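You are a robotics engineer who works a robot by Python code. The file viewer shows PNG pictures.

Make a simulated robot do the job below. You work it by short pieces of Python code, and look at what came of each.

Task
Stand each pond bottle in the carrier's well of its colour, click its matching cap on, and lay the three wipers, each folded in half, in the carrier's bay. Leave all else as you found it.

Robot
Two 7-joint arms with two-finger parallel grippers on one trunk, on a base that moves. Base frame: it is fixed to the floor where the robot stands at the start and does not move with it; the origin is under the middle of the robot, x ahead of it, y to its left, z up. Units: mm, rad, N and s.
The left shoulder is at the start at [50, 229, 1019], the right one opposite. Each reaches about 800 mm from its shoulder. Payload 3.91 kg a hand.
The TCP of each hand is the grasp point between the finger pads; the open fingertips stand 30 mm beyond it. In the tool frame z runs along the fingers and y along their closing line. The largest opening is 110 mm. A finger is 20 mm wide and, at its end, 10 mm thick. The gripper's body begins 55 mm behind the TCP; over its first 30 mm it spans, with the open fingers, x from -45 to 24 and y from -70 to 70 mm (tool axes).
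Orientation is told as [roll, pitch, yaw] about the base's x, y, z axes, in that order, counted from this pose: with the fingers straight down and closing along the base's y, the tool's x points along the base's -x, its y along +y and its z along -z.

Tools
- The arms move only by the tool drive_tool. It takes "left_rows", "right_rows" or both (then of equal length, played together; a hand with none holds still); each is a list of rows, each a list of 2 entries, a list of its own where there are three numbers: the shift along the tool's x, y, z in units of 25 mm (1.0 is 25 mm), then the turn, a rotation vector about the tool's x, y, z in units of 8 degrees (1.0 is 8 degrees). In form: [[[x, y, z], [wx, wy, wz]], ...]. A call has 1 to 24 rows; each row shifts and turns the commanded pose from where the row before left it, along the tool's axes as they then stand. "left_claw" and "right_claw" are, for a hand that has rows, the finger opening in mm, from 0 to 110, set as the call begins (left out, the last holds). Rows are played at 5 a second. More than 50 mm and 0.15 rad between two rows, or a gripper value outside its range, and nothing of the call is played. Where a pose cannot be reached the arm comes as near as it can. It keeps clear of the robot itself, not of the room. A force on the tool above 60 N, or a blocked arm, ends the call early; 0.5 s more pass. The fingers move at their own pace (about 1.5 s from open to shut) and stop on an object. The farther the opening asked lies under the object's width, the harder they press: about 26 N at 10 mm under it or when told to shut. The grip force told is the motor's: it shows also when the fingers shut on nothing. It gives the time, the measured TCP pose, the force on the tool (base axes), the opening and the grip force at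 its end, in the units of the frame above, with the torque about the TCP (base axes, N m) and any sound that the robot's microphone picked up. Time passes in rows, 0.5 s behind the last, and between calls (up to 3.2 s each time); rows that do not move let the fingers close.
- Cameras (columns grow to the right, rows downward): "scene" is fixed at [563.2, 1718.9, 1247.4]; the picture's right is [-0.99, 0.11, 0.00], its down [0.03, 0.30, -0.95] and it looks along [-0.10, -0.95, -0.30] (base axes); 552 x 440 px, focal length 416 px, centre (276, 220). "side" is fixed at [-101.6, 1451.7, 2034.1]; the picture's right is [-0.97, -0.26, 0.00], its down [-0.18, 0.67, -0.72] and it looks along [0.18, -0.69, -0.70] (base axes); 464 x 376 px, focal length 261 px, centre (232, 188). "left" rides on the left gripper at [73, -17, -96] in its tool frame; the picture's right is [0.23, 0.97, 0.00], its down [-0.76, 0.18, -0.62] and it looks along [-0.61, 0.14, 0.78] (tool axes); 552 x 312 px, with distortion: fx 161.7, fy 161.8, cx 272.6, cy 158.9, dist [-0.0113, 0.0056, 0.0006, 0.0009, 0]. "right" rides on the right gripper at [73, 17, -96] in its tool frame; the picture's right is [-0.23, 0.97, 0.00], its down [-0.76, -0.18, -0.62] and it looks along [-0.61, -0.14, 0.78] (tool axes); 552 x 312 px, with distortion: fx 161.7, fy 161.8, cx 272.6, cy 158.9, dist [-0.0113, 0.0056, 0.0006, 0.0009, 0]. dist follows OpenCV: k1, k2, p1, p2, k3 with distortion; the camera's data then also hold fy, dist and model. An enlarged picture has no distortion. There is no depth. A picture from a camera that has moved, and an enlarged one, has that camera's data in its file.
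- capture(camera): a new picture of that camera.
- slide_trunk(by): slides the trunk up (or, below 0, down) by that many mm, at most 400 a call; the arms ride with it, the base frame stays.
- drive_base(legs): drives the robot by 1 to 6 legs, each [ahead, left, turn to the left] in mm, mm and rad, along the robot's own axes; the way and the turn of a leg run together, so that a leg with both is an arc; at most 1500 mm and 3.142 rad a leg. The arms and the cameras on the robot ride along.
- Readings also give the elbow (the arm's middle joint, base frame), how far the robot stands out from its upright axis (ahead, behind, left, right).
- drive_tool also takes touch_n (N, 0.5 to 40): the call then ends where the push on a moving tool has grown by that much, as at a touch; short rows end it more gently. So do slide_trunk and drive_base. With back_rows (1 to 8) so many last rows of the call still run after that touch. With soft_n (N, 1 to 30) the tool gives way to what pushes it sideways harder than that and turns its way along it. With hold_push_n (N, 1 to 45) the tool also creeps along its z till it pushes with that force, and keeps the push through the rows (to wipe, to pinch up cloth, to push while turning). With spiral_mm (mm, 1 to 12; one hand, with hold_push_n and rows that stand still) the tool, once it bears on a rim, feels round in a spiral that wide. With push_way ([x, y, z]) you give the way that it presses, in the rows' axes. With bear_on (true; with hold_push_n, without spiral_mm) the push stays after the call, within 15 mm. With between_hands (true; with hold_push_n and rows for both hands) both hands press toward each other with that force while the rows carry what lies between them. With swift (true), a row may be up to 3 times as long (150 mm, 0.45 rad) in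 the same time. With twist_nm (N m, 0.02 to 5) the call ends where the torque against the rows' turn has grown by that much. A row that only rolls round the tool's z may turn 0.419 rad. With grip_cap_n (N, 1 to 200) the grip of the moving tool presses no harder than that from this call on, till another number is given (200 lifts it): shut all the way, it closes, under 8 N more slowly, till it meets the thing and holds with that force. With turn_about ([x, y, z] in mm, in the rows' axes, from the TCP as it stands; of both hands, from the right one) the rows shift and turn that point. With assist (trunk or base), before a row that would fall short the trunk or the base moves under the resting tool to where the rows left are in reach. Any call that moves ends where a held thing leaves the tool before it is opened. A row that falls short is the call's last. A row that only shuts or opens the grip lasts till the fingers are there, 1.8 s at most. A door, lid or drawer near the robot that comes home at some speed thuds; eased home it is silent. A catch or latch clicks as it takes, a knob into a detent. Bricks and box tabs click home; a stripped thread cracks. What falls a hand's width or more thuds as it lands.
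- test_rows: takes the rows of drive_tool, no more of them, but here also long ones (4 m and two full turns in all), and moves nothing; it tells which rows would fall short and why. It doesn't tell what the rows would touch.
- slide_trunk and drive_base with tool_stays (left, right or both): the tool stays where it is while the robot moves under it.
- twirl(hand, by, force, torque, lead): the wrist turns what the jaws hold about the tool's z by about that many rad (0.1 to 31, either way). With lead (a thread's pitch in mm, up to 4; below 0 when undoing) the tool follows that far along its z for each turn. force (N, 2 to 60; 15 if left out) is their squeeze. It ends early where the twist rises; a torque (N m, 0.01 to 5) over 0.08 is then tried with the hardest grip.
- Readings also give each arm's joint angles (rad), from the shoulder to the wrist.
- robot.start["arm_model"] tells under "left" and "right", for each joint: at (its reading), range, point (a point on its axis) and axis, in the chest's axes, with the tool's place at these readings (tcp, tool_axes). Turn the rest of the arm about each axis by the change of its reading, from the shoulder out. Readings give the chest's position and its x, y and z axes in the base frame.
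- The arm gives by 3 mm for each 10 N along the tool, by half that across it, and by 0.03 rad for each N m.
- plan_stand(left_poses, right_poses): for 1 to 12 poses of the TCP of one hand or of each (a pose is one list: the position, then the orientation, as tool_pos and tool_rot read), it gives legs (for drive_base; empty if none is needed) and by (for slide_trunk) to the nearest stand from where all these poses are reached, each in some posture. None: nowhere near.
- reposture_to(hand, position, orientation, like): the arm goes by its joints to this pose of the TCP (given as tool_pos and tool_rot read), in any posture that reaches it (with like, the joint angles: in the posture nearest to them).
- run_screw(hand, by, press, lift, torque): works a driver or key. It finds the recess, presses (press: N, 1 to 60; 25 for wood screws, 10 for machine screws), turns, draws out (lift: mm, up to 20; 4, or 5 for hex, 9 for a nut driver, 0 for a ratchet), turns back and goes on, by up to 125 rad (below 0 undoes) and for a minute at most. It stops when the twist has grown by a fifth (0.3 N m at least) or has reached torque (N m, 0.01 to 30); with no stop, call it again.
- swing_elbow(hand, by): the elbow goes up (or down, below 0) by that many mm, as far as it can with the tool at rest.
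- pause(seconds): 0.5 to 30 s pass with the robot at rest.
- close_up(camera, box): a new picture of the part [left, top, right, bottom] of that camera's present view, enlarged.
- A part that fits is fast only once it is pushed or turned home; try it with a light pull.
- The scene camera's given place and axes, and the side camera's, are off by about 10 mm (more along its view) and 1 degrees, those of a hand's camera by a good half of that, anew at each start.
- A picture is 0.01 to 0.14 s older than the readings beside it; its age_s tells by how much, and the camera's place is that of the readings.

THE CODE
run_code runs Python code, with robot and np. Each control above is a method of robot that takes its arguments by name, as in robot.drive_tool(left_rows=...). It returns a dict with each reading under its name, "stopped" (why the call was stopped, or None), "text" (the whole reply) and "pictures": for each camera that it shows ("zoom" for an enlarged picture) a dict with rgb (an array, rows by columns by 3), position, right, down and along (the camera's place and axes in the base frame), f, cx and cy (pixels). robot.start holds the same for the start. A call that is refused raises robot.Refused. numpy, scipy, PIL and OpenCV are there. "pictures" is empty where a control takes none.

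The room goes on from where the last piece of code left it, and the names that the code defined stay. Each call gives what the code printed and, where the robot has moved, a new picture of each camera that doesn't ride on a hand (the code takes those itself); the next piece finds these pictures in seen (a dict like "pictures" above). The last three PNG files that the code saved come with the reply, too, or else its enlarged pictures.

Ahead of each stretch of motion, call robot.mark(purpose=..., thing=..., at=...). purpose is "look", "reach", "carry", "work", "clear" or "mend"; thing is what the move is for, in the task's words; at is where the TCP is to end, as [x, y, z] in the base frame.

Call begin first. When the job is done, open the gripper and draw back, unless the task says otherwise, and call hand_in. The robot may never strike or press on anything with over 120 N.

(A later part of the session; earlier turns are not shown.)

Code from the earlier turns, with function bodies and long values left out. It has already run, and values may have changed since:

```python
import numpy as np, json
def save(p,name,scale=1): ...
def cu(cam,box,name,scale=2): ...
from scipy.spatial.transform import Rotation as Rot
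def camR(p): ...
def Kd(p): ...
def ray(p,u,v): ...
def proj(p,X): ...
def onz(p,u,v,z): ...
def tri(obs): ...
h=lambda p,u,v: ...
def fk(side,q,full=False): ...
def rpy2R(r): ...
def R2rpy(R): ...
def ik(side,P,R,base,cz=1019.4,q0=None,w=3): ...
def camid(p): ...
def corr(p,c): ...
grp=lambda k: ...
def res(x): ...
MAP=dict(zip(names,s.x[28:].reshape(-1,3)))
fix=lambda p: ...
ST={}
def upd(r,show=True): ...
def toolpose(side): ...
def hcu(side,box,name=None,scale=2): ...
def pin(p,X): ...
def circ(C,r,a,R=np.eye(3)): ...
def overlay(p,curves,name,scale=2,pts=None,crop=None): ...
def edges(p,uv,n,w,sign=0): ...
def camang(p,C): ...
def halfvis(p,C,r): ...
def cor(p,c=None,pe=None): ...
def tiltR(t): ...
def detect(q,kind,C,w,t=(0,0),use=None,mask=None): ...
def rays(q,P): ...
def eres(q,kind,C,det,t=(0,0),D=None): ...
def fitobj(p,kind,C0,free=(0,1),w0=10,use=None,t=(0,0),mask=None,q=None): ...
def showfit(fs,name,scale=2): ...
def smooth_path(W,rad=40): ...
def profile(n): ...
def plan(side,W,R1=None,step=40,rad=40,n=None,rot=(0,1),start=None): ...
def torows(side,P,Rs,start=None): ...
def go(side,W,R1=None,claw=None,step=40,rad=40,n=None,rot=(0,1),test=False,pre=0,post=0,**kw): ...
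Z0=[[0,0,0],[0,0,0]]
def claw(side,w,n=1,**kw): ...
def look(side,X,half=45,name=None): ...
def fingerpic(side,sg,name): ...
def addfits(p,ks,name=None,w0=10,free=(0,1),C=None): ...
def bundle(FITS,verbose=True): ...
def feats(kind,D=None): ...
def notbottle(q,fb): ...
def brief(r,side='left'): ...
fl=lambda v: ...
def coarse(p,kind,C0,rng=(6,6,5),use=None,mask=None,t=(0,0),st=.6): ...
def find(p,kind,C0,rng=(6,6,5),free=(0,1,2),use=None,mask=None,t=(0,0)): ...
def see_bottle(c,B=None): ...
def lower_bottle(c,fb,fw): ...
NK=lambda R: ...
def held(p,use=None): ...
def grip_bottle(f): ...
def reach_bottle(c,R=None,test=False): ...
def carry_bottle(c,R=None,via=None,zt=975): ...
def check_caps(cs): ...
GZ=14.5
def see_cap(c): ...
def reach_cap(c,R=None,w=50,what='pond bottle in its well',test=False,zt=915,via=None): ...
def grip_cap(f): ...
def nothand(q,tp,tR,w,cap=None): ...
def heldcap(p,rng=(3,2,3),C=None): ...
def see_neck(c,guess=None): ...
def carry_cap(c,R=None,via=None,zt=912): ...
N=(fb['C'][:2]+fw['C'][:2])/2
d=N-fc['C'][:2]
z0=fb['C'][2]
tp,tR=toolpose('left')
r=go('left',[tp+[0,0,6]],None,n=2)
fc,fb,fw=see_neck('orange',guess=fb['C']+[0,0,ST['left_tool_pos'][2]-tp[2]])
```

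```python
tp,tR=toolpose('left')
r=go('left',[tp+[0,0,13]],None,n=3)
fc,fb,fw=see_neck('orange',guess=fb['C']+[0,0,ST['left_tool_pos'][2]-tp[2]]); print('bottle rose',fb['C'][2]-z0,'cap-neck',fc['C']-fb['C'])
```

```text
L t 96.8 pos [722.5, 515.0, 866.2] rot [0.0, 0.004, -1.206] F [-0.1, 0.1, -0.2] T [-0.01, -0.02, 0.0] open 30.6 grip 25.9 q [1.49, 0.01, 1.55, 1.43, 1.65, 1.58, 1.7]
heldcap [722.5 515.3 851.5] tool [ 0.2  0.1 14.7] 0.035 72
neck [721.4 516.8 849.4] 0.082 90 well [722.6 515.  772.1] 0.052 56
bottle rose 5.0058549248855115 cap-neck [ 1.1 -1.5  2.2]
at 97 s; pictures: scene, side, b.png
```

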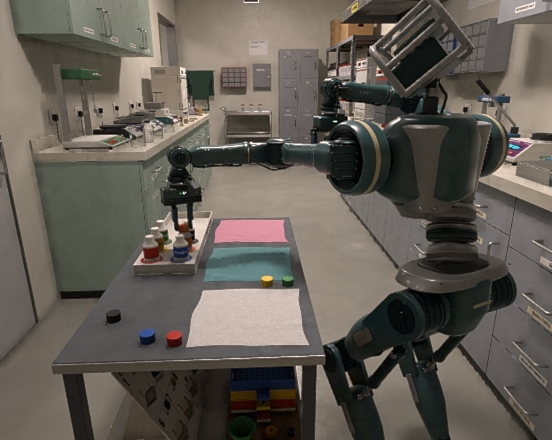

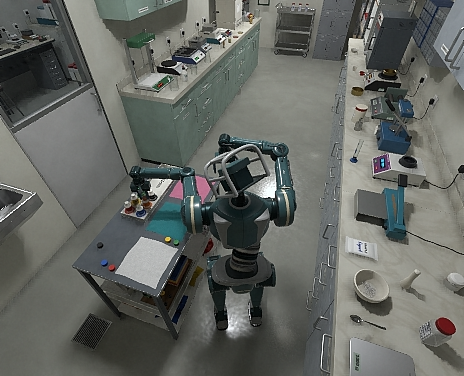

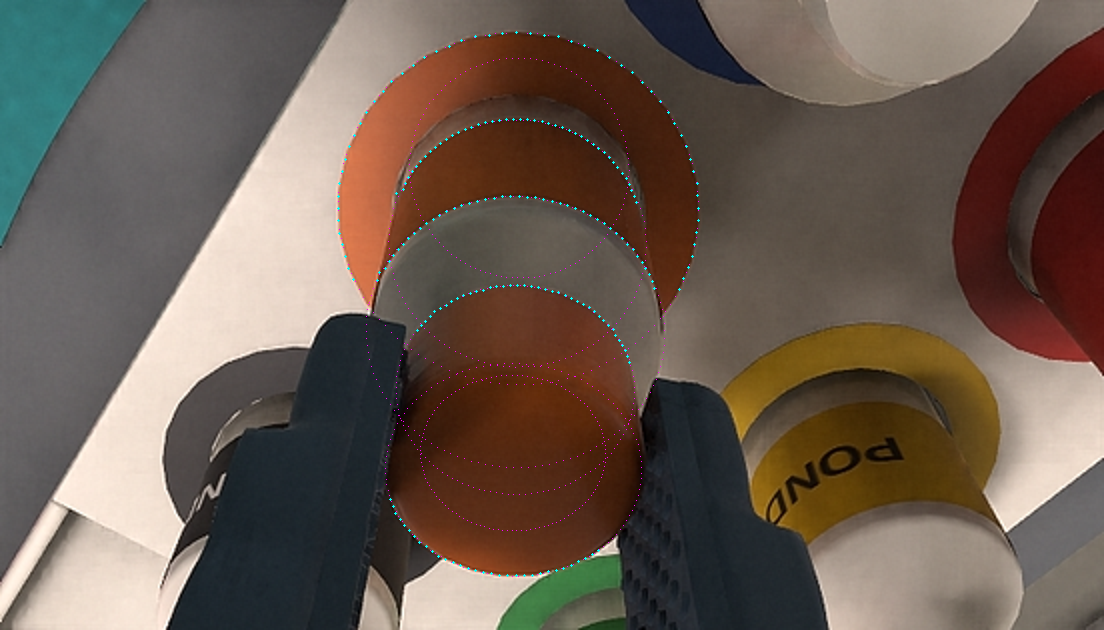

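```python
tp,tR=toolpose('left')
r=go('left',[tp+[0,0,-3.5]],None,n=1)
f=reach_cap('black',what='orange cap'); print(f['ok'])
```

```text
L t 97.3 pos [723.0, 515.1, 863.3] rot [0.002, 0.004, -1.206] F [0.0, 0.0, -0.3] T [0.0, -0.01, 0.0] open 30.6 grip 26.5 q [1.48, 0.01, 1.56, 1.43, 1.66, 1.57, 1.7]
L t 98.1 pos [723.0, 515.0, 863.5] rot [0.002, 0.004, -1.206] F [-0.1, 0.0, 0.1] T [0.0, -0.02, 0.0] open 50.6 grip 0.1 q [1.48, 0.01, 1.56, 1.43, 1.66, 1.57, 1.7]
L t 101.3 pos [852.9, 843.2, 806.9] rot [0.002, 0.0, -1.205] F [-0.1, 0.0, -0.1] T [0.0, -0.02, 0.0] open 50.6 grip 0.0 q [1.35, 0.96, 1.83, 0.84, 1.61, 1.43, 1.33]
cap [853.8 845.2 757.9] [-0.6  2.9 -0.4] 0.052 71
True
at 101 s; pictures: scene, side, a.png
```

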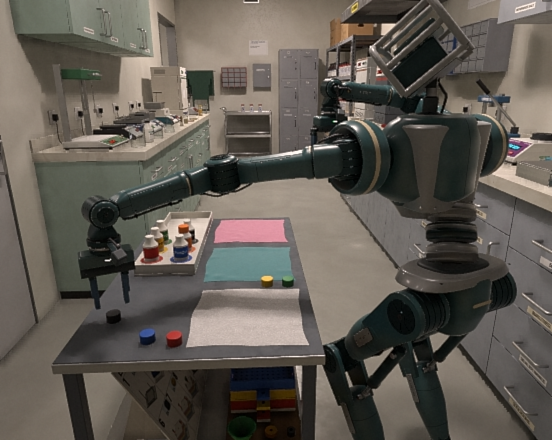

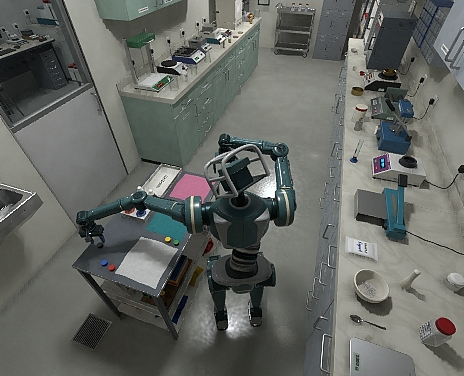

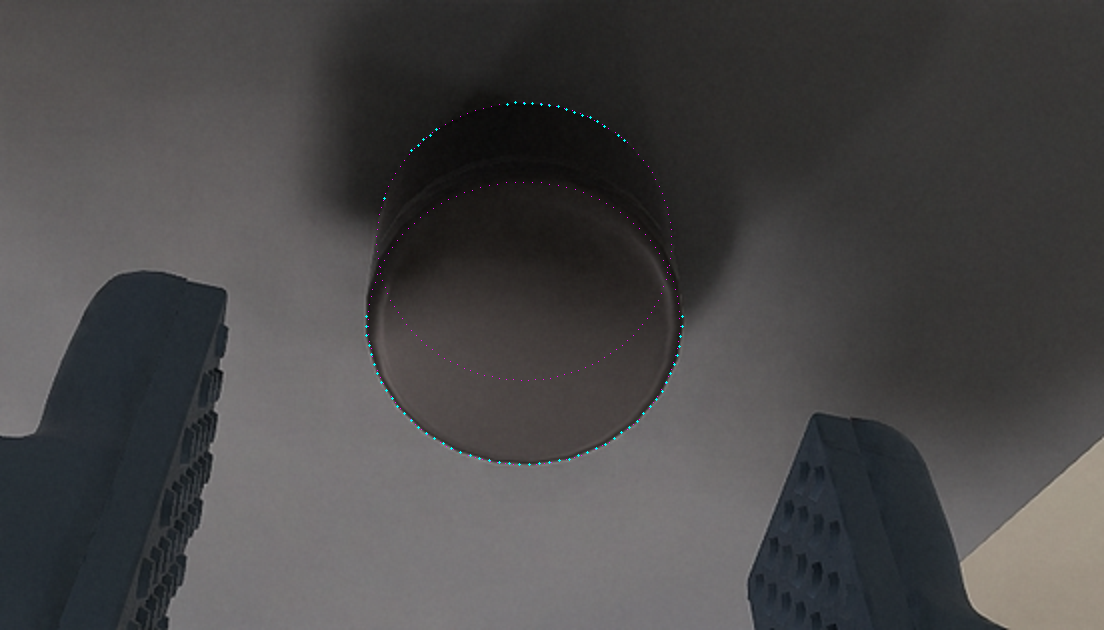

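```python
def press_cap(c,fc,fb,fw,F=28):
    tp,tR=toolpose('left'); N=(fb['C'][:2]+fw['C'][:2])/2; d=N-fc['C'][:2]; print('corr',d)
    zexp=fw['C'][2]+78+(tp[2]-fc['C'][2])
    robot.mark(purpose='work',thing=c+' cap',at=fl([tp[0]+d[0],tp[1]+d[1],zexp-1.5]))
    r=go('left',[[tp[0]+d[0],tp[1]+d[1],tp[2]-8],[tp[0]+d[0],tp[1]+d[1],zexp-8]],None,rad=3,step=5,touch_n=4)
    dz=r['left_tool_pos'][2]-zexp; print('bears at',round(dz,1))
    if not r['stopped'] or abs(dz)>3: return False
    r=upd(robot.drive_tool(left_rows=[Z0]*6,hold_push_n=F),False); brief(r)
    return 'snap' in r['text'] or 'click' in r['text']
def pull_check(c):
    fc,fb,fw=see_neck(c); tp,tR=toolpose('left'); F=ST['left_wrist_force'][2]
    print('cap over ring',round(fc['C'][2]-fw['C'][2],1))
    go('left',[tp+[0,0,F/1.72+5]],None,n=3)
    t2,_=toolpose('left'); up=t2[2]-tp[2]
    p=look('left',[t2+tR@[-18,0,14],fw['C']+tR[:,0]*33],45); fc2=heldcap(p); m=nothand(cor(p),t2,tR,16,fc2['C'])
    g=find(p,'B',np.r_[fb['C'][:2]+(fc2['C'][:2]-fc['C'][:2])*.5,fb['C'][2]+up/2],rng=(0,0,6),free=(2,),use=['b1','b2'],mask=m); showfit([fc2,g],'c.png')
    rose=g['C'][2]-fb['C'][2]; print('hand rose',round(up,1),'bottle rose',round(rose,1))
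    return up,rose
def set_back(up): tp,_=toolpose('left'); go('left',[tp+[0,0,-up-.3]],None,n=2)
f=see_cap('black')
if f['ok'] and grip_cap(f):
    fc,fb,fw=carry_cap('black')
    if max(fc['rms'],fb['rms'],fw['rms'])<.12 and np.linalg.norm(fb['C'][:2]-fw['C'][:2])<2.2 and press_cap('black',fc,fb,fw):
        up,rose=pull_check('black')
```

```text
cap [853.9 845.2 757.9] [-0.6  2.9 -0.5] 0.049 68
L t 102.4 pos [853.9, 844.7, 772.5] rot [0.002, 0.0, -1.205] F [-0.1, 0.1, -0.1] T [-0.01, -0.01, 0.0] open 50.6 grip 0.1 q [1.25, 0.98, 1.95, 0.77, 1.61, 1.36, 1.36]
L t 103.1 pos [854.0, 844.5, 772.5] rot [0.002, 0.0, -1.205] F [0.0, -0.1, 0.1] T [0.0, 0.0, 0.0] open 30.6 grip 25.8 q [1.25, 0.98, 1.95, 0.77, 1.61, 1.36, 1.36]
L t 106.8 pos [718.2, 445.7, 893.5] rot [-0.002, -0.003, -1.204] F [-0.1, 0.1, 0.1] T [0.0, -0.01, 0.0] open 30.6 grip 25.8 q [1.54, -0.02, 1.52, 1.25, 1.62, 1.61, 1.92]
heldcap [717.9 445.9 878.4] tool [ 0.3 -0.1 15.1] 0.028 71
neck [717.4 445.4 844.8] 0.05 94 well [718.3 445.2 771. ] 0.049 57
corr [-0.1 -0.6]
L t 109.2 pos [718.8, 444.7, 863.8] rot [0.0, -0.003, -1.204] F [-0.1, 0.1, 1.0] T [0.01, 0.0, 0.0] open 30.6 grip 26.1 q [1.5, -0.02, 1.55, 1.24, 1.65, 1.57, 1.92]
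  !! ["stopped in row 9 (left hand): the force on the tool changed by as much as was asked; the commanded pose now lies on the row's line, as far along as the tool got"]
bears at -0.3
L t 110.5 pos [718.6, 445.1, 860.8] rot [0.005, -0.012, -1.204] F [-0.9, -0.5, 26.0] T [-0.04, 0.05, 0.01] open 30.8 grip 25.5 q [1.49, -0.01, 1.55, 1.24, 1.66, 1.55, 1.92]
  !! ['heard: snap']
heldcap [718.3 445.3 847.4] tool [ 0.4 -0.2 13.4] 0.028 70
neck [717.7 446.3 843.6] 0.047 90 well [718.4 445.8 771. ] 0.041 58
cap over ring 76.4
L t 111.5 pos [718.8, 444.9, 866.0] rot [0.0, -0.002, -1.204] F [-0.1, 0.2, -0.5] T [-0.03, -0.02, 0.0] open 30.6 grip 25.4 q [1.5, -0.01, 1.55, 1.24, 1.65, 1.57, 1.92]
heldcap [718.4 445.3 852.3] tool [ 0.5 -0.2 13.7] 0.035 71
hand rose 5.2 bottle rose 4.6
at 111 s; pictures: scene, side, a.png, b.png, c.png
```

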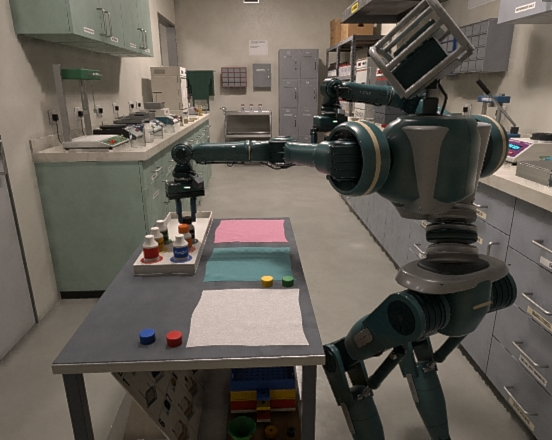

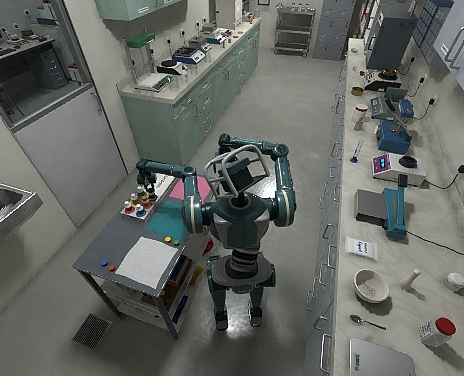

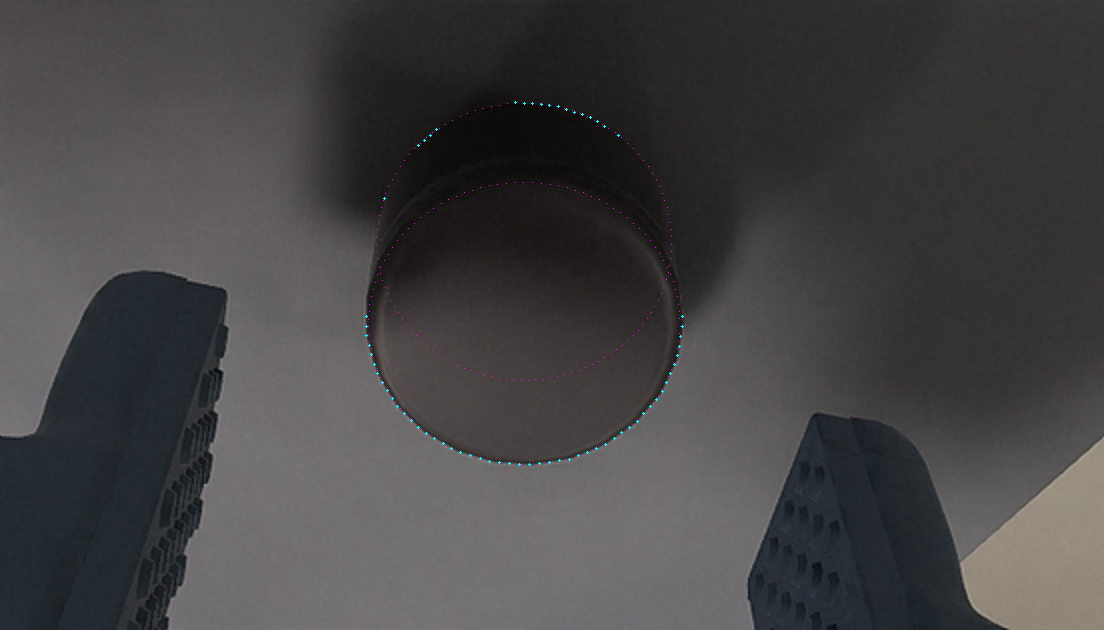

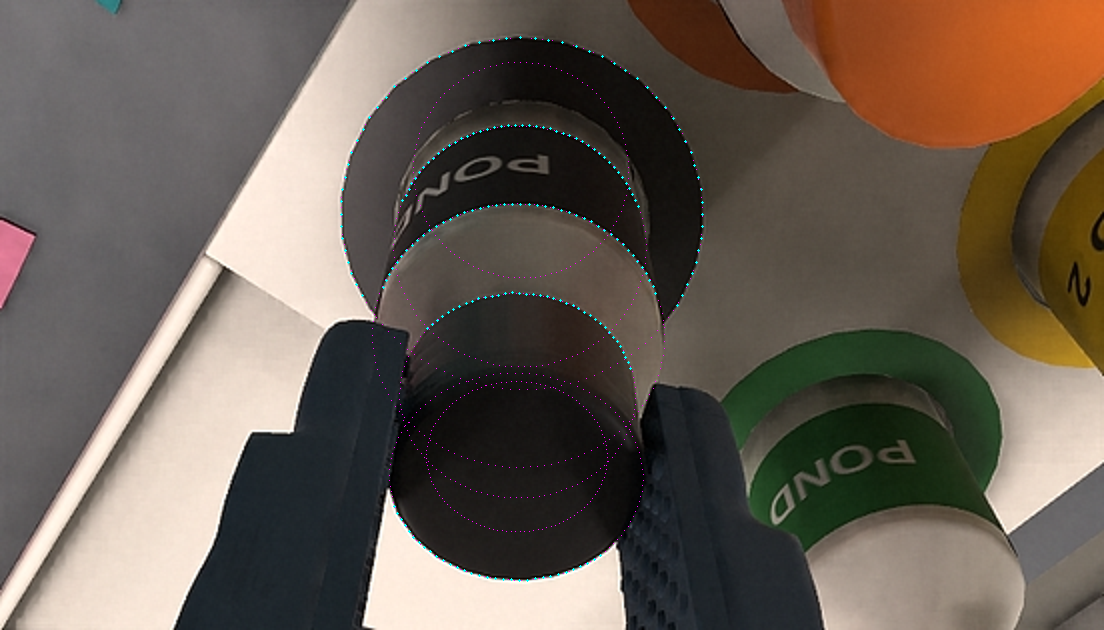

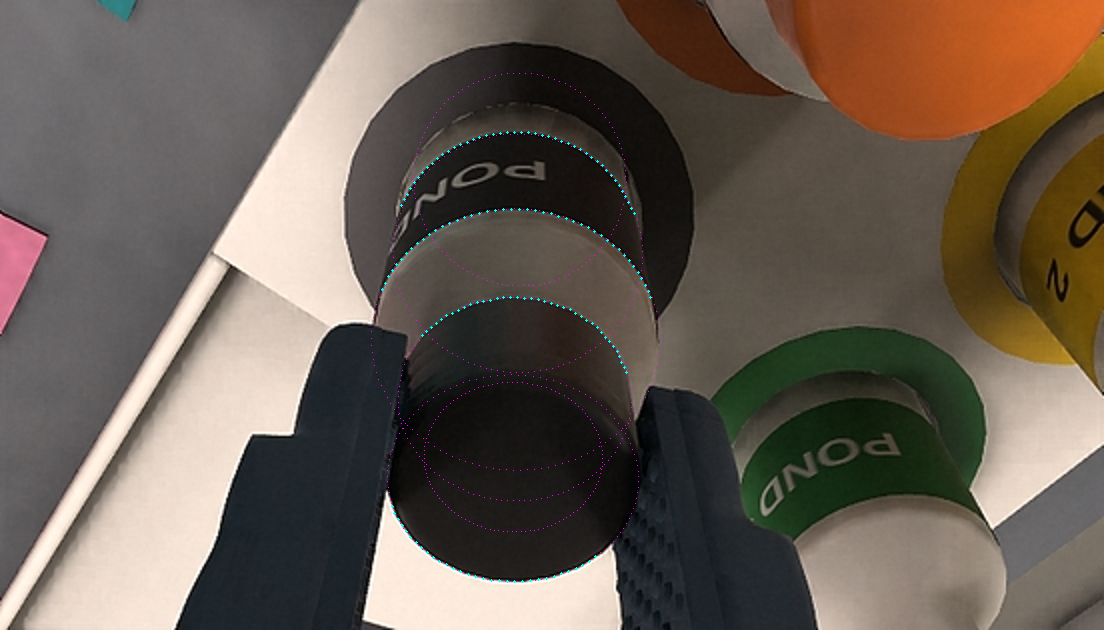

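```python
set_back(up)
f=reach_cap('blue',what='black cap'); print(f['ok'])
```

```text
L t 112.1 pos [718.5, 444.9, 861.3] rot [0.0, -0.004, -1.204] F [-0.5, 0.3, 2.0] T [0.0, 0.0, 0.0] open 30.6 grip 25.9 q [1.49, -0.01, 1.55, 1.24, 1.65, 1.56, 1.92]
L t 112.9 pos [718.5, 444.7, 860.3] rot [0.0, -0.004, -1.204] F [-0.2, 0.0, 0.2] T [0.0, -0.03, 0.0] open 49.5 grip 0.0 q [1.49, -0.02, 1.55, 1.24, 1.65, 1.56, 1.92]
L t 116.9 pos [763.2, 936.3, 808.7] rot [-0.006, 0.001, -1.206] F [-0.1, 0.1, 0.1] T [-0.02, -0.01, 0.0] open 49.5 grip 0.0 q [1.42, 0.96, 1.85, 1.27, 1.61, 1.4, 0.89]
cap [761.3 937.7 758.6] [-0.5  2.1  0.3] 0.046 75
True
at 117 s; pictures: scene, side, a.png
```

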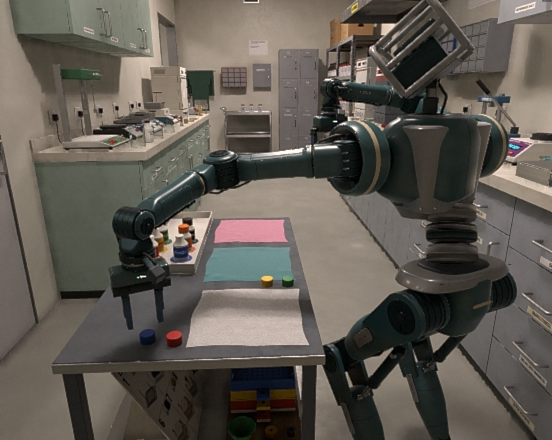

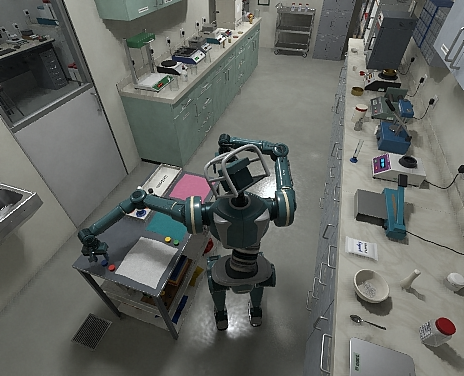

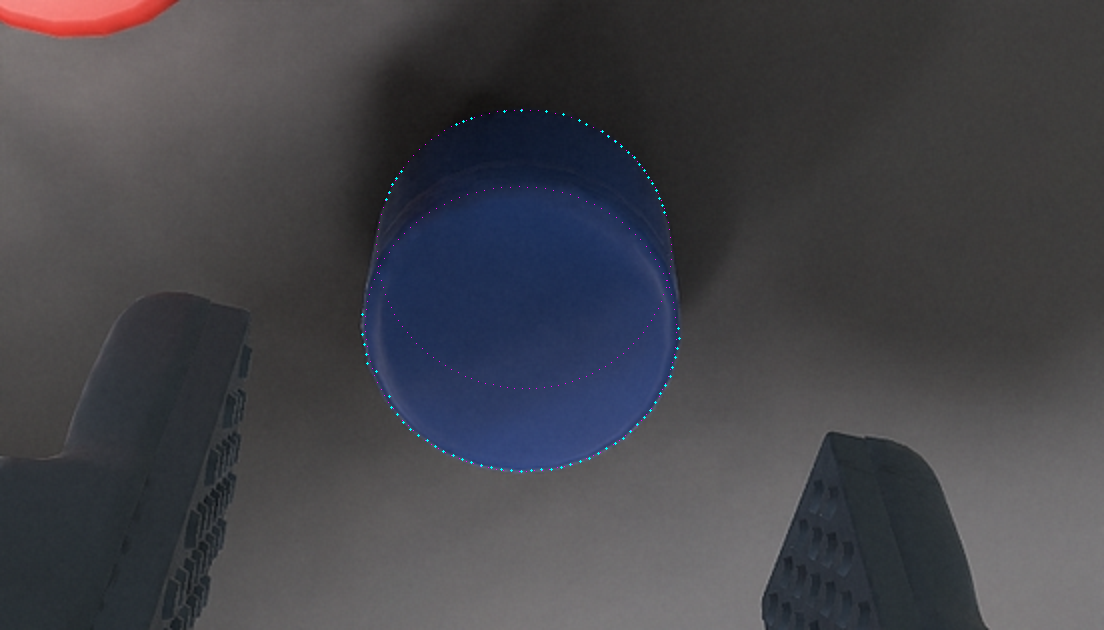

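```python
def set_back(up): tp,_=toolpose('left'); go('left',[tp+[0,0,-up+.5]],None,n=2)
def do_cap(c,via=None,R=None):
    f=see_cap(c)
    if not(f['ok'] and grip_cap(f)): return None
    fc,fb,fw=carry_cap(c,R=R,via=via)
    if max(fc['rms'],fb['rms'],fw['rms'])<.12 and np.linalg.norm(fb['C'][:2]-fw['C'][:2])<2.2 and press_cap(c,fc,fb,fw,F=27):
        return pull_check(c)
res_=do_cap('blue')
if res_ and res_[1]>.6*res_[0]>1.5:
    set_back(res_[0]); f=reach_cap('red',what='blue cap'); print(f['ok'])
```

```text
cap [761.2 937.8 758.7] [-0.6  2.1  0.4] 0.062 76
L t 118.0 pos [760.7, 937.9, 774.0] rot [-0.006, 0.001, -1.204] F [0.1, 0.1, 0.2] T [-0.02, 0.01, 0.0] open 49.5 grip 0.1 q [1.37, 0.98, 1.97, 1.24, 1.6, 1.32, 0.9]
L t 118.7 pos [760.8, 937.9, 773.6] rot [-0.006, 0.001, -1.204] F [0.1, 0.2, 0.2] T [-0.03, 0.02, 0.0] open 30.8 grip 25.9 q [1.37, 0.98, 1.97, 1.24, 1.6, 1.32, 0.9]
L t 121.9 pos [724.2, 583.9, 893.0] rot [0.005, -0.002, -1.213] F [0.0, 0.2, 0.1] T [-0.02, 0.01, 0.0] open 30.8 grip 25.5 q [1.53, 0.08, 1.52, 1.58, 1.61, 1.62, 1.48]
heldcap [724.4 584.4 877.7] tool [ 0.4  0.3 15.3] 0.03 73
neck [726.1 583.5 844.8] 0.037 88 well [726.8 584.1 772.4] 0.038 58
corr [ 2.  -0.6]
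L t 124.2 pos [726.7, 583.9, 865.3] rot [0.005, -0.002, -1.213] F [-0.3, -0.1, 1.2] T [-0.06, -0.01, 0.01] open 30.8 grip 25.7 q [1.49, 0.08, 1.56, 1.56, 1.66, 1.58, 1.49]
  !! ["stopped in row 9 (left hand): the force on the tool changed by as much as was asked; the commanded pose now lies on the row's line, as far along as the tool got"]
bears at -0.4
L t 125.8 pos [726.3, 583.6, 862.0] rot [0.009, -0.007, -1.215] F [-0.9, -0.6, 24.8] T [-0.07, 0.1, -0.03] open 31.0 grip 26.3 q [1.48, 0.09, 1.57, 1.56, 1.67, 1.57, 1.49]
  !! ['heard: snap']
heldcap [726.7 583.6 848.6] tool [-0.   0.2 13.4] 0.033 73
neck [726.2 584.2 843.8] 0.026 90 well [726.9 584.8 772.1] 0.04 58
cap over ring 76.5
L t 126.6 pos [727.1, 584.4, 869.5] rot [0.005, -0.002, -1.213] F [-0.1, 0.0, -0.3] T [-0.01, -0.02, 0.0] open 30.8 grip 26.0 q [1.5, 0.09, 1.56, 1.56, 1.65, 1.58, 1.49]
heldcap [727.  584.6 856.2] tool [ 0.2 -0.1 13.3] 0.036 71
hand rose 7.5 bottle rose 5.9
L t 127.4 pos [727.3, 584.1, 862.2] rot [0.005, -0.002, -1.213] F [0.0, 0.1, 0.1] T [-0.01, 0.01, 0.0] open 30.8 grip 26.0 q [1.48, 0.09, 1.57, 1.56, 1.66, 1.57, 1.49]
L t 127.9 pos [727.3, 584.1, 862.2] rot [0.005, -0.002, -1.213] F [0.0, 0.1, 0.1] T [-0.01, 0.0, -0.01] open 49.7 grip 0.1 q [1.48, 0.09, 1.57, 1.56, 1.66, 1.57, 1.49]
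L t 131.4 pos [703.8, 951.5, 808.8] rot [0.002, 0.005, -1.204] F [-0.3, 0.1, 0.1] T [-0.03, -0.04, 0.0] open 49.7 grip 0.0 q [1.46, 0.92, 1.83, 1.54, 1.63, 1.39, 0.67]
cap [703.8 952.9 759.6] [-0.8  2.   1.3] 0.047 95
True
at 131 s; pictures: scene, side, b.png, c.png, a.png
```

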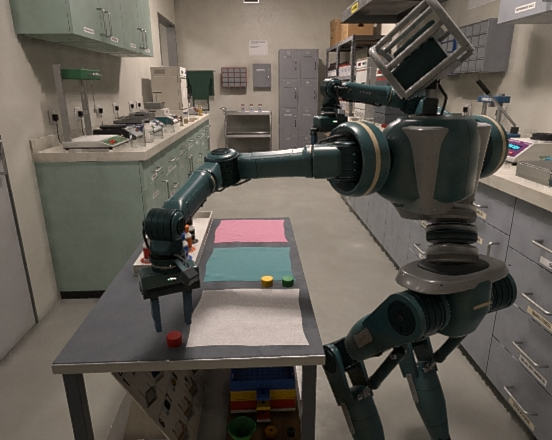

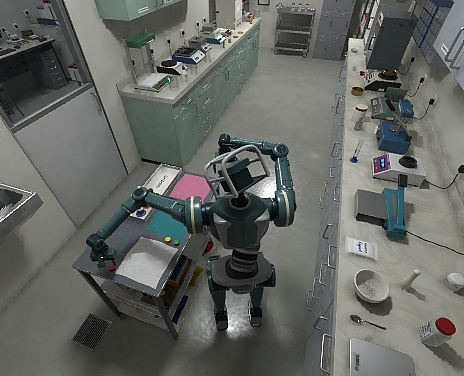

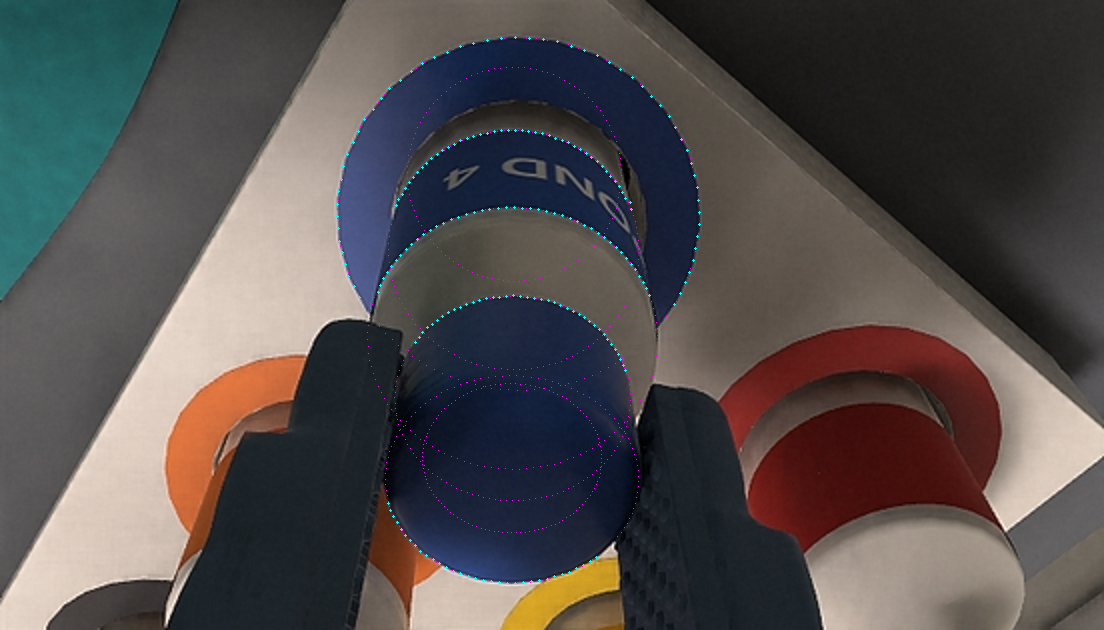

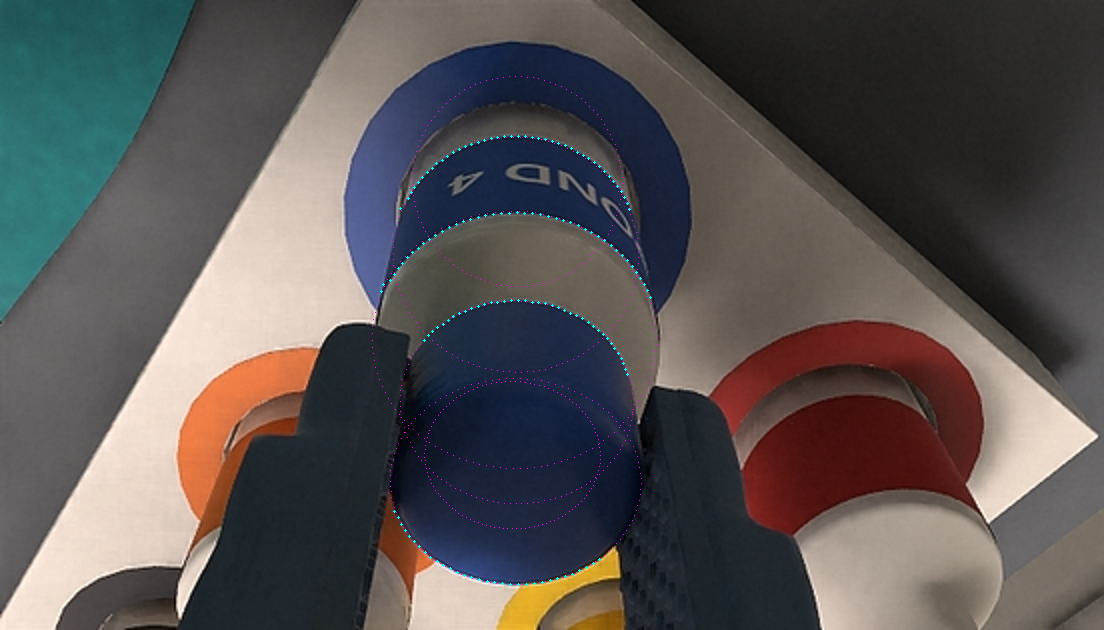

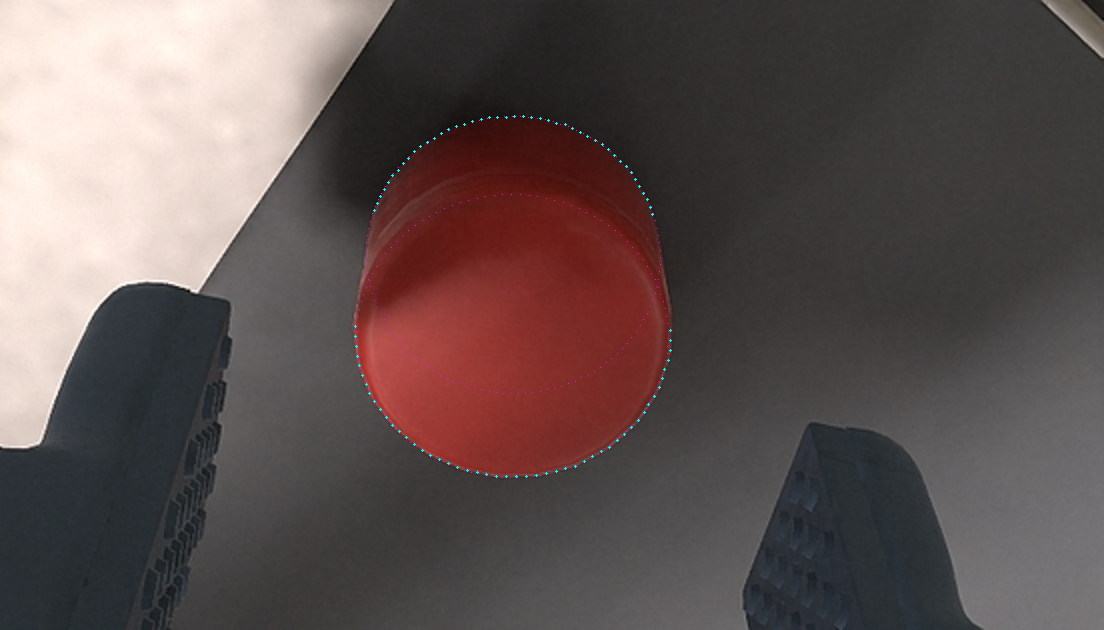

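```python
res_=do_cap('red')
if res_ and res_[1]>.6*res_[0]>1.5:
    set_back(res_[0])
    for c in('yellow','green'):
        for yw in (-1.206,-.6,-1.8):
            print(c,yw); reach_cap(c,R=rpy2R([0,0,yw]),test=True)
```

```text
cap [703.8 952.9 759.6] [-0.8  2.   1.3] 0.044 95
L t 132.5 pos [703.4, 952.1, 774.2] rot [0.002, 0.005, -1.204] F [-0.1, 0.0, 0.2] T [0.0, -0.01, 0.0] open 49.7 grip 0.0 q [1.43, 0.94, 1.96, 1.51, 1.64, 1.3, 0.68]
L t 133.2 pos [703.4, 952.2, 773.9] rot [0.002, 0.005, -1.204] F [-0.2, 0.0, 0.1] T [0.0, -0.02, 0.0] open 30.6 grip 25.6 q [1.43, 0.94, 1.96, 1.51, 1.64, 1.29, 0.68]
L t 136.6 pos [811.2, 579.0, 894.3] rot [-0.002, 0.002, -1.204] F [0.0, 0.1, 0.0] T [-0.01, 0.0, -0.01] open 30.6 grip 25.9 q [1.55, 0.37, 1.52, 1.08, 1.61, 1.61, 1.7]
heldcap [811.  579.7 879.5] tool [ 0.7  0.  14.8] 0.037 72
neck [810.7 578.4 843.8] 0.036 88 well [810.9 578.4 772.1] 0.033 58
corr [-0.2 -1.3]
L t 138.9 pos [811.9, 578.7, 864.8] rot [-0.002, 0.002, -1.204] F [0.0, 0.0, 0.9] T [-0.01, 0.0, 0.0] open 30.6 grip 25.6 q [1.5, 0.37, 1.57, 1.07, 1.64, 1.57, 1.7]
  !! ["stopped in row 9 (left hand): the force on the tool changed by as much as was asked; the commanded pose now lies on the row's line, as far along as the tool got"]
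bears at -0.0
L t 140.3 pos [811.5, 578.1, 863.5] rot [0.005, -0.002, -1.204] F [1.4, -0.5, 26.8] T [0.0, 0.06, 0.0] open 30.6 grip 25.8 q [1.49, 0.37, 1.57, 1.06, 1.65, 1.56, 1.71]
  !! ['heard: snap']
heldcap [811.4 578.8 848.7] tool [ 0.8  0.1 14.8] 0.025 69
neck [810.9 579.5 843.9] 0.039 89 well [811.2 579.4 772.1] 0.051 58
cap over ring 76.6
L t 141.4 pos [812.1, 578.9, 870.1] rot [-0.002, 0.001, -1.205] F [0.0, 0.2, -0.4] T [-0.02, -0.01, -0.01] open 30.6 grip 25.8 q [1.51, 0.37, 1.56, 1.07, 1.63, 1.57, 1.7]
heldcap [811.5 579.5 855.3] tool [ 0.8 -0.3 14.8] 0.028 70
hand rose 6.6 bottle rose 5.6
L t 142.2 pos [811.7, 578.3, 864.0] rot [-0.002, 0.001, -1.205] F [0.0, 0.2, -0.3] T [-0.02, 0.0, 0.0] open 30.6 grip 26.6 q [1.5, 0.37, 1.57, 1.07, 1.64, 1.56, 1.7]
yellow -1.206
left hand would fall short: row 11, 12 (row 11: joint 4 at its end (1 is at the shoulder); short by 21.0 mm and 0.0 rad; another posture of the arm reaches the last pose; with assist the robot looks for a place from which the rows are in reach)
yellow -0.6
left hand would fall short: row 11, 12 (row 11: joint 4 at its end (1 is at the shoulder); short by 21.0 mm and 0.035 rad; another posture of the arm reaches the last pose; with assist the robot looks for a place from which the rows are in reach)
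yellow -1.8
left hand would fall short: row 11, 12 (row 11: joint 4 at its end (1 is at the shoulder); short by 21.0 mm and 0.035 rad; another posture of the arm reaches the last pose; with assist the robot looks for a place from which the rows are in reach)
green -1.206
left hand would fall short: row 11, 12, 13 (row 11: joint 4 at its end (1 is at the shoulder); short by 39.0 mm and 0.0 rad; the last pose is in reach with the trunk moved by 100.0 mm; with assist the robot looks for a place from which the rows are in reach)
green -0.6
left hand would fall short: row 11, 12, 13 (row 11: joint 4 at its end (1 is at the shoulder); short by 40.0 mm and 0.07 rad; the last pose is in reach with the trunk moved by 100.0 mm; with assist the robot looks for a place from which the rows are in reach)
green -1.8
left hand would fall short: row 11, 12, 13 (row 11: joint 4 at its end (1 is at the shoulder); short by 39.0 mm and 0.052 rad; the last pose is in reach with the trunk moved by 100.0 mm; with assist the robot looks for a place from which the rows are in reach)
at 142 s; pictures: scene, side, a.png, b.png, c.png
```

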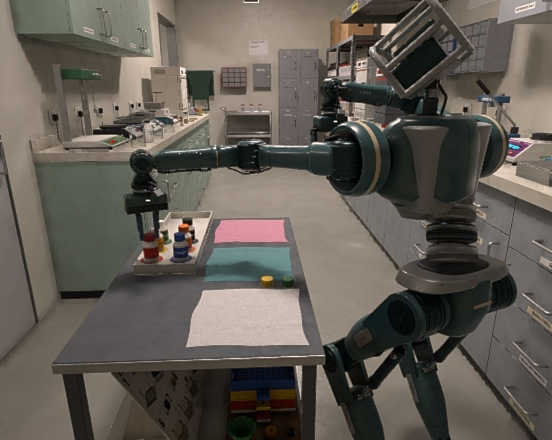

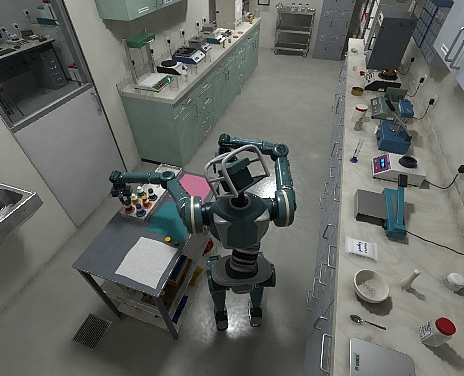

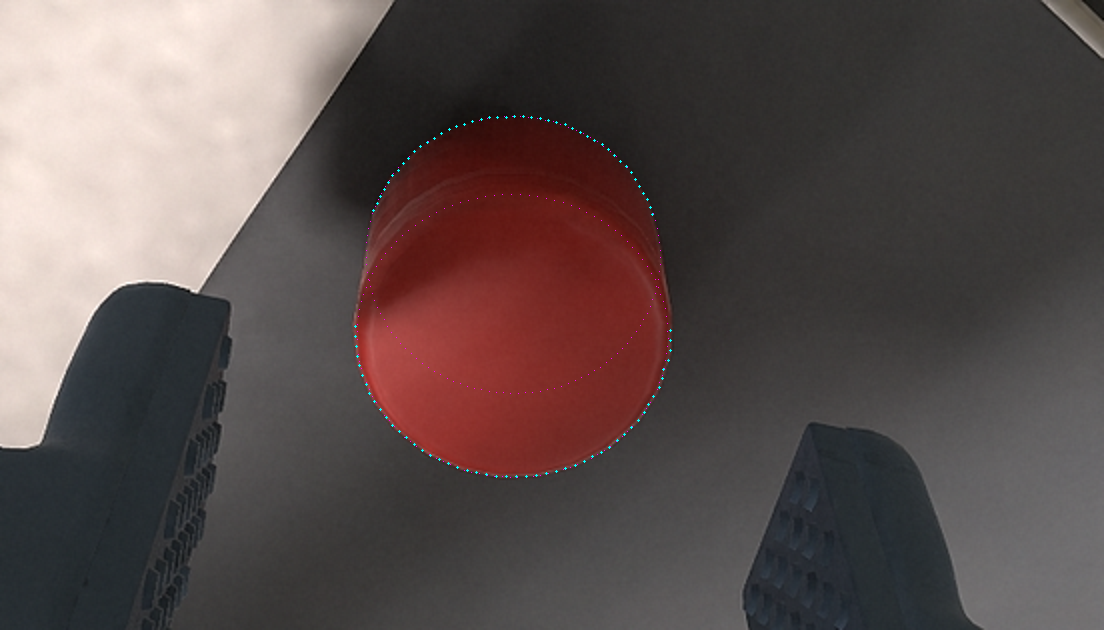

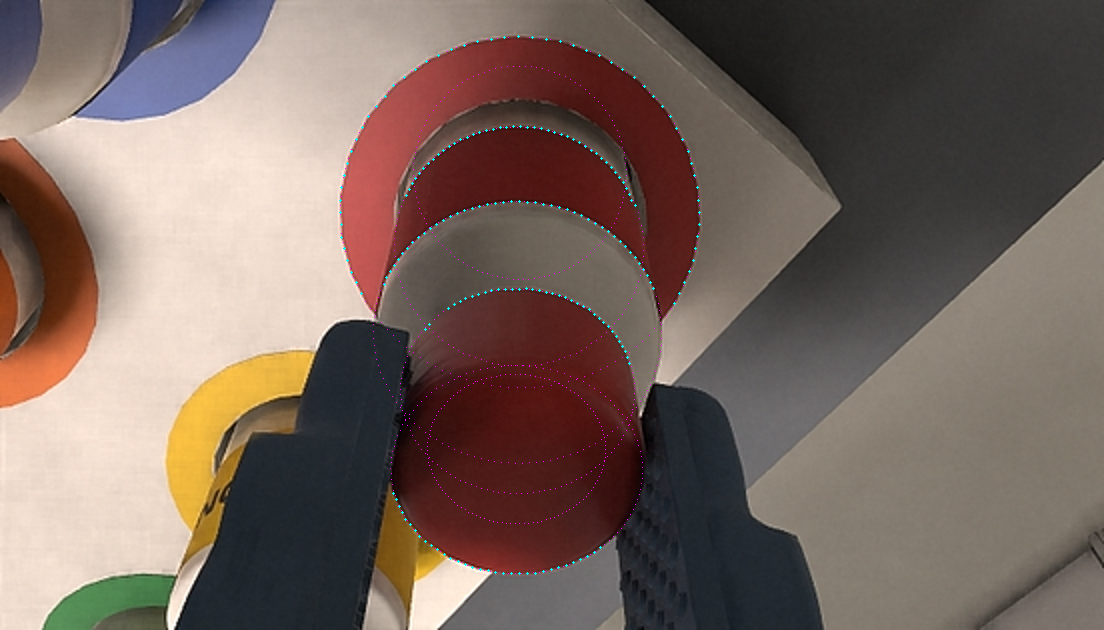

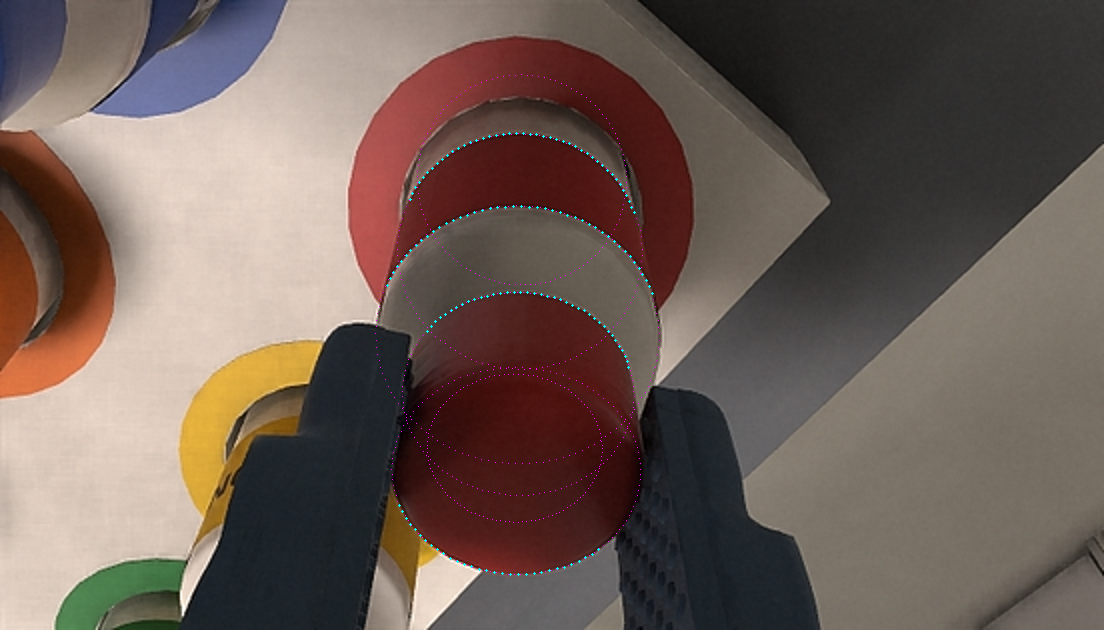

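```python
q0=ST['left_joint angles']
for base in ((45,255,-.85),(45,255,-1.0)):
    print(base)
    for k,P in {'Cy':(491,707,773),'Cg':(435,714,773),'Cg_up':(435,714,900),'Wg':(803,440,863),'Wy':(807,510,863),'Wy_up':(807,510,912)}.items():
        q,e,er=ik('left',P,rpy2R([0,0,-.9]),base,1079,q0); print('  ',k,np.round(q,2).tolist(),round(e,1),round(er,3))
TH=-0.058
def RW(tilt,th=None): return Rot.from_euler('z',TH if th is None else th).as_matrix()@Rot.from_euler('y',-np.radians(tilt)).as_matrix()@rpy2R([0,0,-np.pi/2])
print(RW(30).round(2).tolist())
for cz in (1079,1019):
  for side,sg in(('left',1),('right',-1)):
    q=None if side=='right' else q0
    for tip,tl in (((510,255,739),0),((520,255,920),0),((860,245,885),55),((830,245,870),50),((700,250,765),20)):
        R=RW(tl); P=np.array(tip)+[sg*90*.058,sg*90,0]-R[:,2]*30
        q,e,er=ik(side,P,R,(47,280,TH),cz,q); print(cz,side,tip,tl,np.round(q,2).tolist(),round(e,1),round(er,3))
```

```text
(45, 255, -0.85)
   Cy [1.21, 0.91, 2.03, 1.71, 1.82, 1.44, 0.41] 0.1 0.0
   Cg [1.23, 1.0, 2.08, 1.81, 1.8, 1.4, 0.22] 0.1 0.0
   Cg_up [1.51, 1.01, 1.56, 1.88, 1.58, 1.64, 0.2] 0.1 0.0
   Wg [1.49, 0.5, 1.58, 0.97, 1.64, 1.56, 1.62] 0.0 0.0
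   Wy [1.48, 0.69, 1.59, 0.82, 1.65, 1.55, 1.58] 0.0 0.0
   Wy_up [1.59, 0.69, 1.5, 0.82, 1.6, 1.63, 1.57] 0.0 0.0
(45, 255, -1.0)
   Cy [1.49, 1.25, 1.99, 1.62, 1.62, 1.23, 0.36] 0.1 0.0
   Cg [1.58, 1.34, 1.94, 1.71, 1.62, 1.2, 0.18] 0.1 0.0
   Cg_up [1.51, 1.27, 1.58, 1.78, 1.58, 1.62, 0.18] 0.1 0.0
   Wg [1.48, 0.67, 1.6, 1.04, 1.65, 1.56, 1.52] 0.0 0.0
   Wy [1.46, 0.88, 1.61, 0.87, 1.65, 1.56, 1.49] 0.0 0.0
   Wy_up [1.59, 0.88, 1.48, 0.87, 1.61, 1.63, 1.49] 0.0 0.0
[[0.06, 0.86, 0.5], [1.0, -0.05, -0.03], [-0.0, 0.5, -0.87]]
1079 left (510, 255, 739) 0 [1.63, -0.38, 2.55, 0.82, 0.83, 1.21, 1.39] 107.8 0.228
1079 left (520, 255, 920) 0 [2.03, -0.38, 2.55, 0.84, 0.77, 1.58, 1.42] 111.7 0.223
1079 left (860, 245, 885) 55 [1.64, -0.38, 2.41, 0.5, 0.71, 0.32, 1.67] 0.0 0.0
1079 left (830, 245, 870) 50 [1.7, -0.38, 2.55, 0.58, 0.63, 0.37, 1.64] 12.1 0.015
1079 left (700, 250, 765) 20 [1.63, -0.38, 2.55, 0.59, 0.69, 0.86, 1.59] 33.3 0.063
1079 right (510, 255, 739) 0 [1.48, 0.45, -1.83, 1.6, -1.66, 1.27, -0.39] 0.1 0.0
1079 right (520, 255, 920) 0 [1.77, 0.47, -1.65, 1.61, -1.39, 1.58, -0.43] 0.0 0.0
1079 right (860, 245, 885) 55 [1.53, -0.07, -1.96, 0.39, -1.91, 0.59, -0.71] 0.4 0.0
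1079 right (830, 245, 870) 50 [1.59, 0.05, -2.0, 0.68, -1.95, 0.68, -0.56] 0.1 0.0
1079 right (700, 250, 765) 20 [1.54, 0.18, -1.94, 0.97, -1.65, 1.01, -0.69] 0.0 0.0
1019 left (510, 255, 739) 0 [1.79, -0.38, 2.55, 0.89, 0.83, 1.32, 1.35] 116.0 0.243
1019 left (520, 255, 920) 0 [2.14, -0.38, 2.55, 0.78, 0.75, 1.71, 1.47] 105.2 0.201
1019 left (860, 245, 885) 55 [1.79, -0.38, 2.53, 0.56, 0.64, 0.38, 1.65] 0.1 0.0
1019 left (830, 245, 870) 50 [1.8, -0.38, 2.55, 0.58, 0.66, 0.48, 1.62] 15.0 0.021
1019 left (700, 250, 765) 20 [1.74, -0.38, 2.55, 0.6, 0.7, 0.98, 1.58] 38.7 0.077
1019 right (510, 255, 739) 0 [1.62, 0.47, -1.83, 1.66, -1.55, 1.34, -0.39] 0.1 0.0
1019 right (520, 255, 920) 0 [1.9, 0.45, -1.64, 1.56, -1.28, 1.65, -0.46] 0.0 0.0
1019 right (860, 245, 885) 55 [1.65, -0.04, -1.96, 0.47, -1.83, 0.67, -0.75] 0.2 0.0
1019 right (830, 245, 870) 50 [1.7, 0.07, -1.99, 0.72, -1.85, 0.75, -0.63] 0.0 0.0
1019 right (700, 250, 765) 20 [1.67, 0.2, -1.95, 1.03, -1.57, 1.08, -0.69] 0.0 0.0
at 142 s; pictures: none, as the robot has not moved
```

```python
def legto(x,y):
    X,Y,H=ST['robot x, y, heading']; d=np.array([x-X,y-Y]); c,s=np.cos(H),np.sin(H); return [float(c*d[0]+s*d[1]),float(-s*d[0]+c*d[1]),0]
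tp,tR=toolpose('left')
robot.mark(purpose='clear',thing='red cap',at=fl([tp[0]-30,tp[1]+60,925]))
claw('left',50)
go('left',[[tp[0],tp[1],925],[tp[0]-70,tp[1]+110,930]],None,rad=35)
T=MAP['C_yellow']+[0,0,GZ]
robot.mark(purpose='reach',thing='yellow cap',at=fl(T))
print(ST['robot x, y, heading'],legto(44,250))
r=upd(robot.drive_base(legs=[legto(44,250),[0,0,0.36]]),False); brief(r,'both'); print(r['robot x, y, heading'],r['chest position'])
RV2=rpy2R([0,0,-.9])
tp,tR=toolpose('left'); u=tp[:2]-T[:2]; u/=np.linalg.norm(u)
path=[[T[0]+u[0]*15,T[1]+u[1]*15,905],T+[0,0,35]]
go('left',path+[T],RV2,rad=40,test=True)
```

```text
L t 143.0 pos [811.7, 578.2, 864.0] rot [-0.002, 0.001, -1.205] F [0.0, 0.1, 0.0] T [-0.01, 0.0, 0.0] open 50.6 grip 0.1 q [1.5, 0.37, 1.57, 1.07, 1.64, 1.56, 1.7]
L t 144.9 pos [741.5, 688.1, 929.9] rot [-0.002, 0.0, -1.205] F [0.2, 0.0, 0.0] T [0.0, 0.02, -0.01] open 50.6 grip 0.0 q [1.61, 0.3, 1.47, 1.6, 1.53, 1.67, 1.24]
[62.5, 706.7, -1.207] [420.2274777796341, -179.7943461818729, 0]
L t 148.8 pos [691.0, 466.3, 930.1] rot [-0.002, 0.0, -0.86] F [0.0, 0.0, 0.1] T [0.0, -0.01, -0.01] open 50.6 grip 0.1 q [1.61, 0.3, 1.47, 1.6, 1.53, 1.67, 1.24]
R t 148.8 pos [340.6, -33.6, 1049.4] rot [-0.005, 0.004, -0.862] F [0.1, -0.2, -0.4] T [0.02, 0.02, 0.0] open 110.0 grip 0.1 q [1.96, 0.13, -1.53, 1.48, -1.2, 1.7, -1.77]
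[42.6, 254.7, -0.866] [44.2, 256.7, 1078.2]
every row is in reach
at 149 s; pictures: scene, side
```

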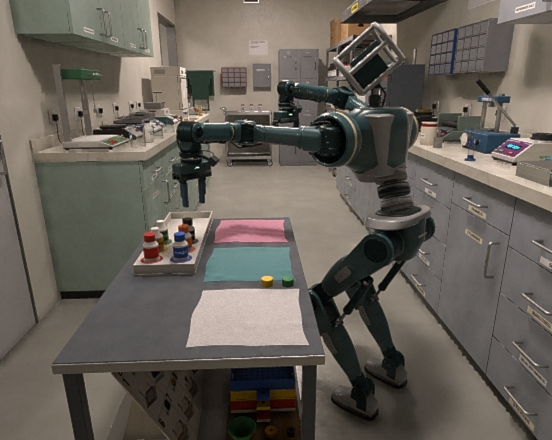

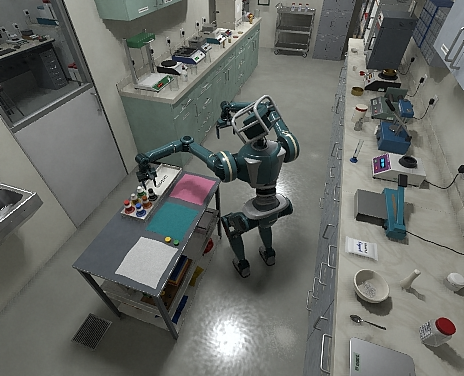

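```python
RV=rpy2R([0,0,-.88])
go('left',path,RV,rad=70)
f=see_cap('yellow'); print(f['ok'])
```

```text
L t 151.5 pos [490.2, 707.0, 806.8] rot [-0.003, 0.003, -0.876] F [-0.1, 0.1, 0.0] T [-0.01, -0.01, 0.0] open 50.6 grip 0.0 q [1.6, 0.98, 1.81, 1.74, 1.6, 1.31, 0.4]
cap [488.9 708.3 759.9] [-1.7  1.3  1.6] 0.042 94
True
at 152 s; pictures: scene, side, a.png
```

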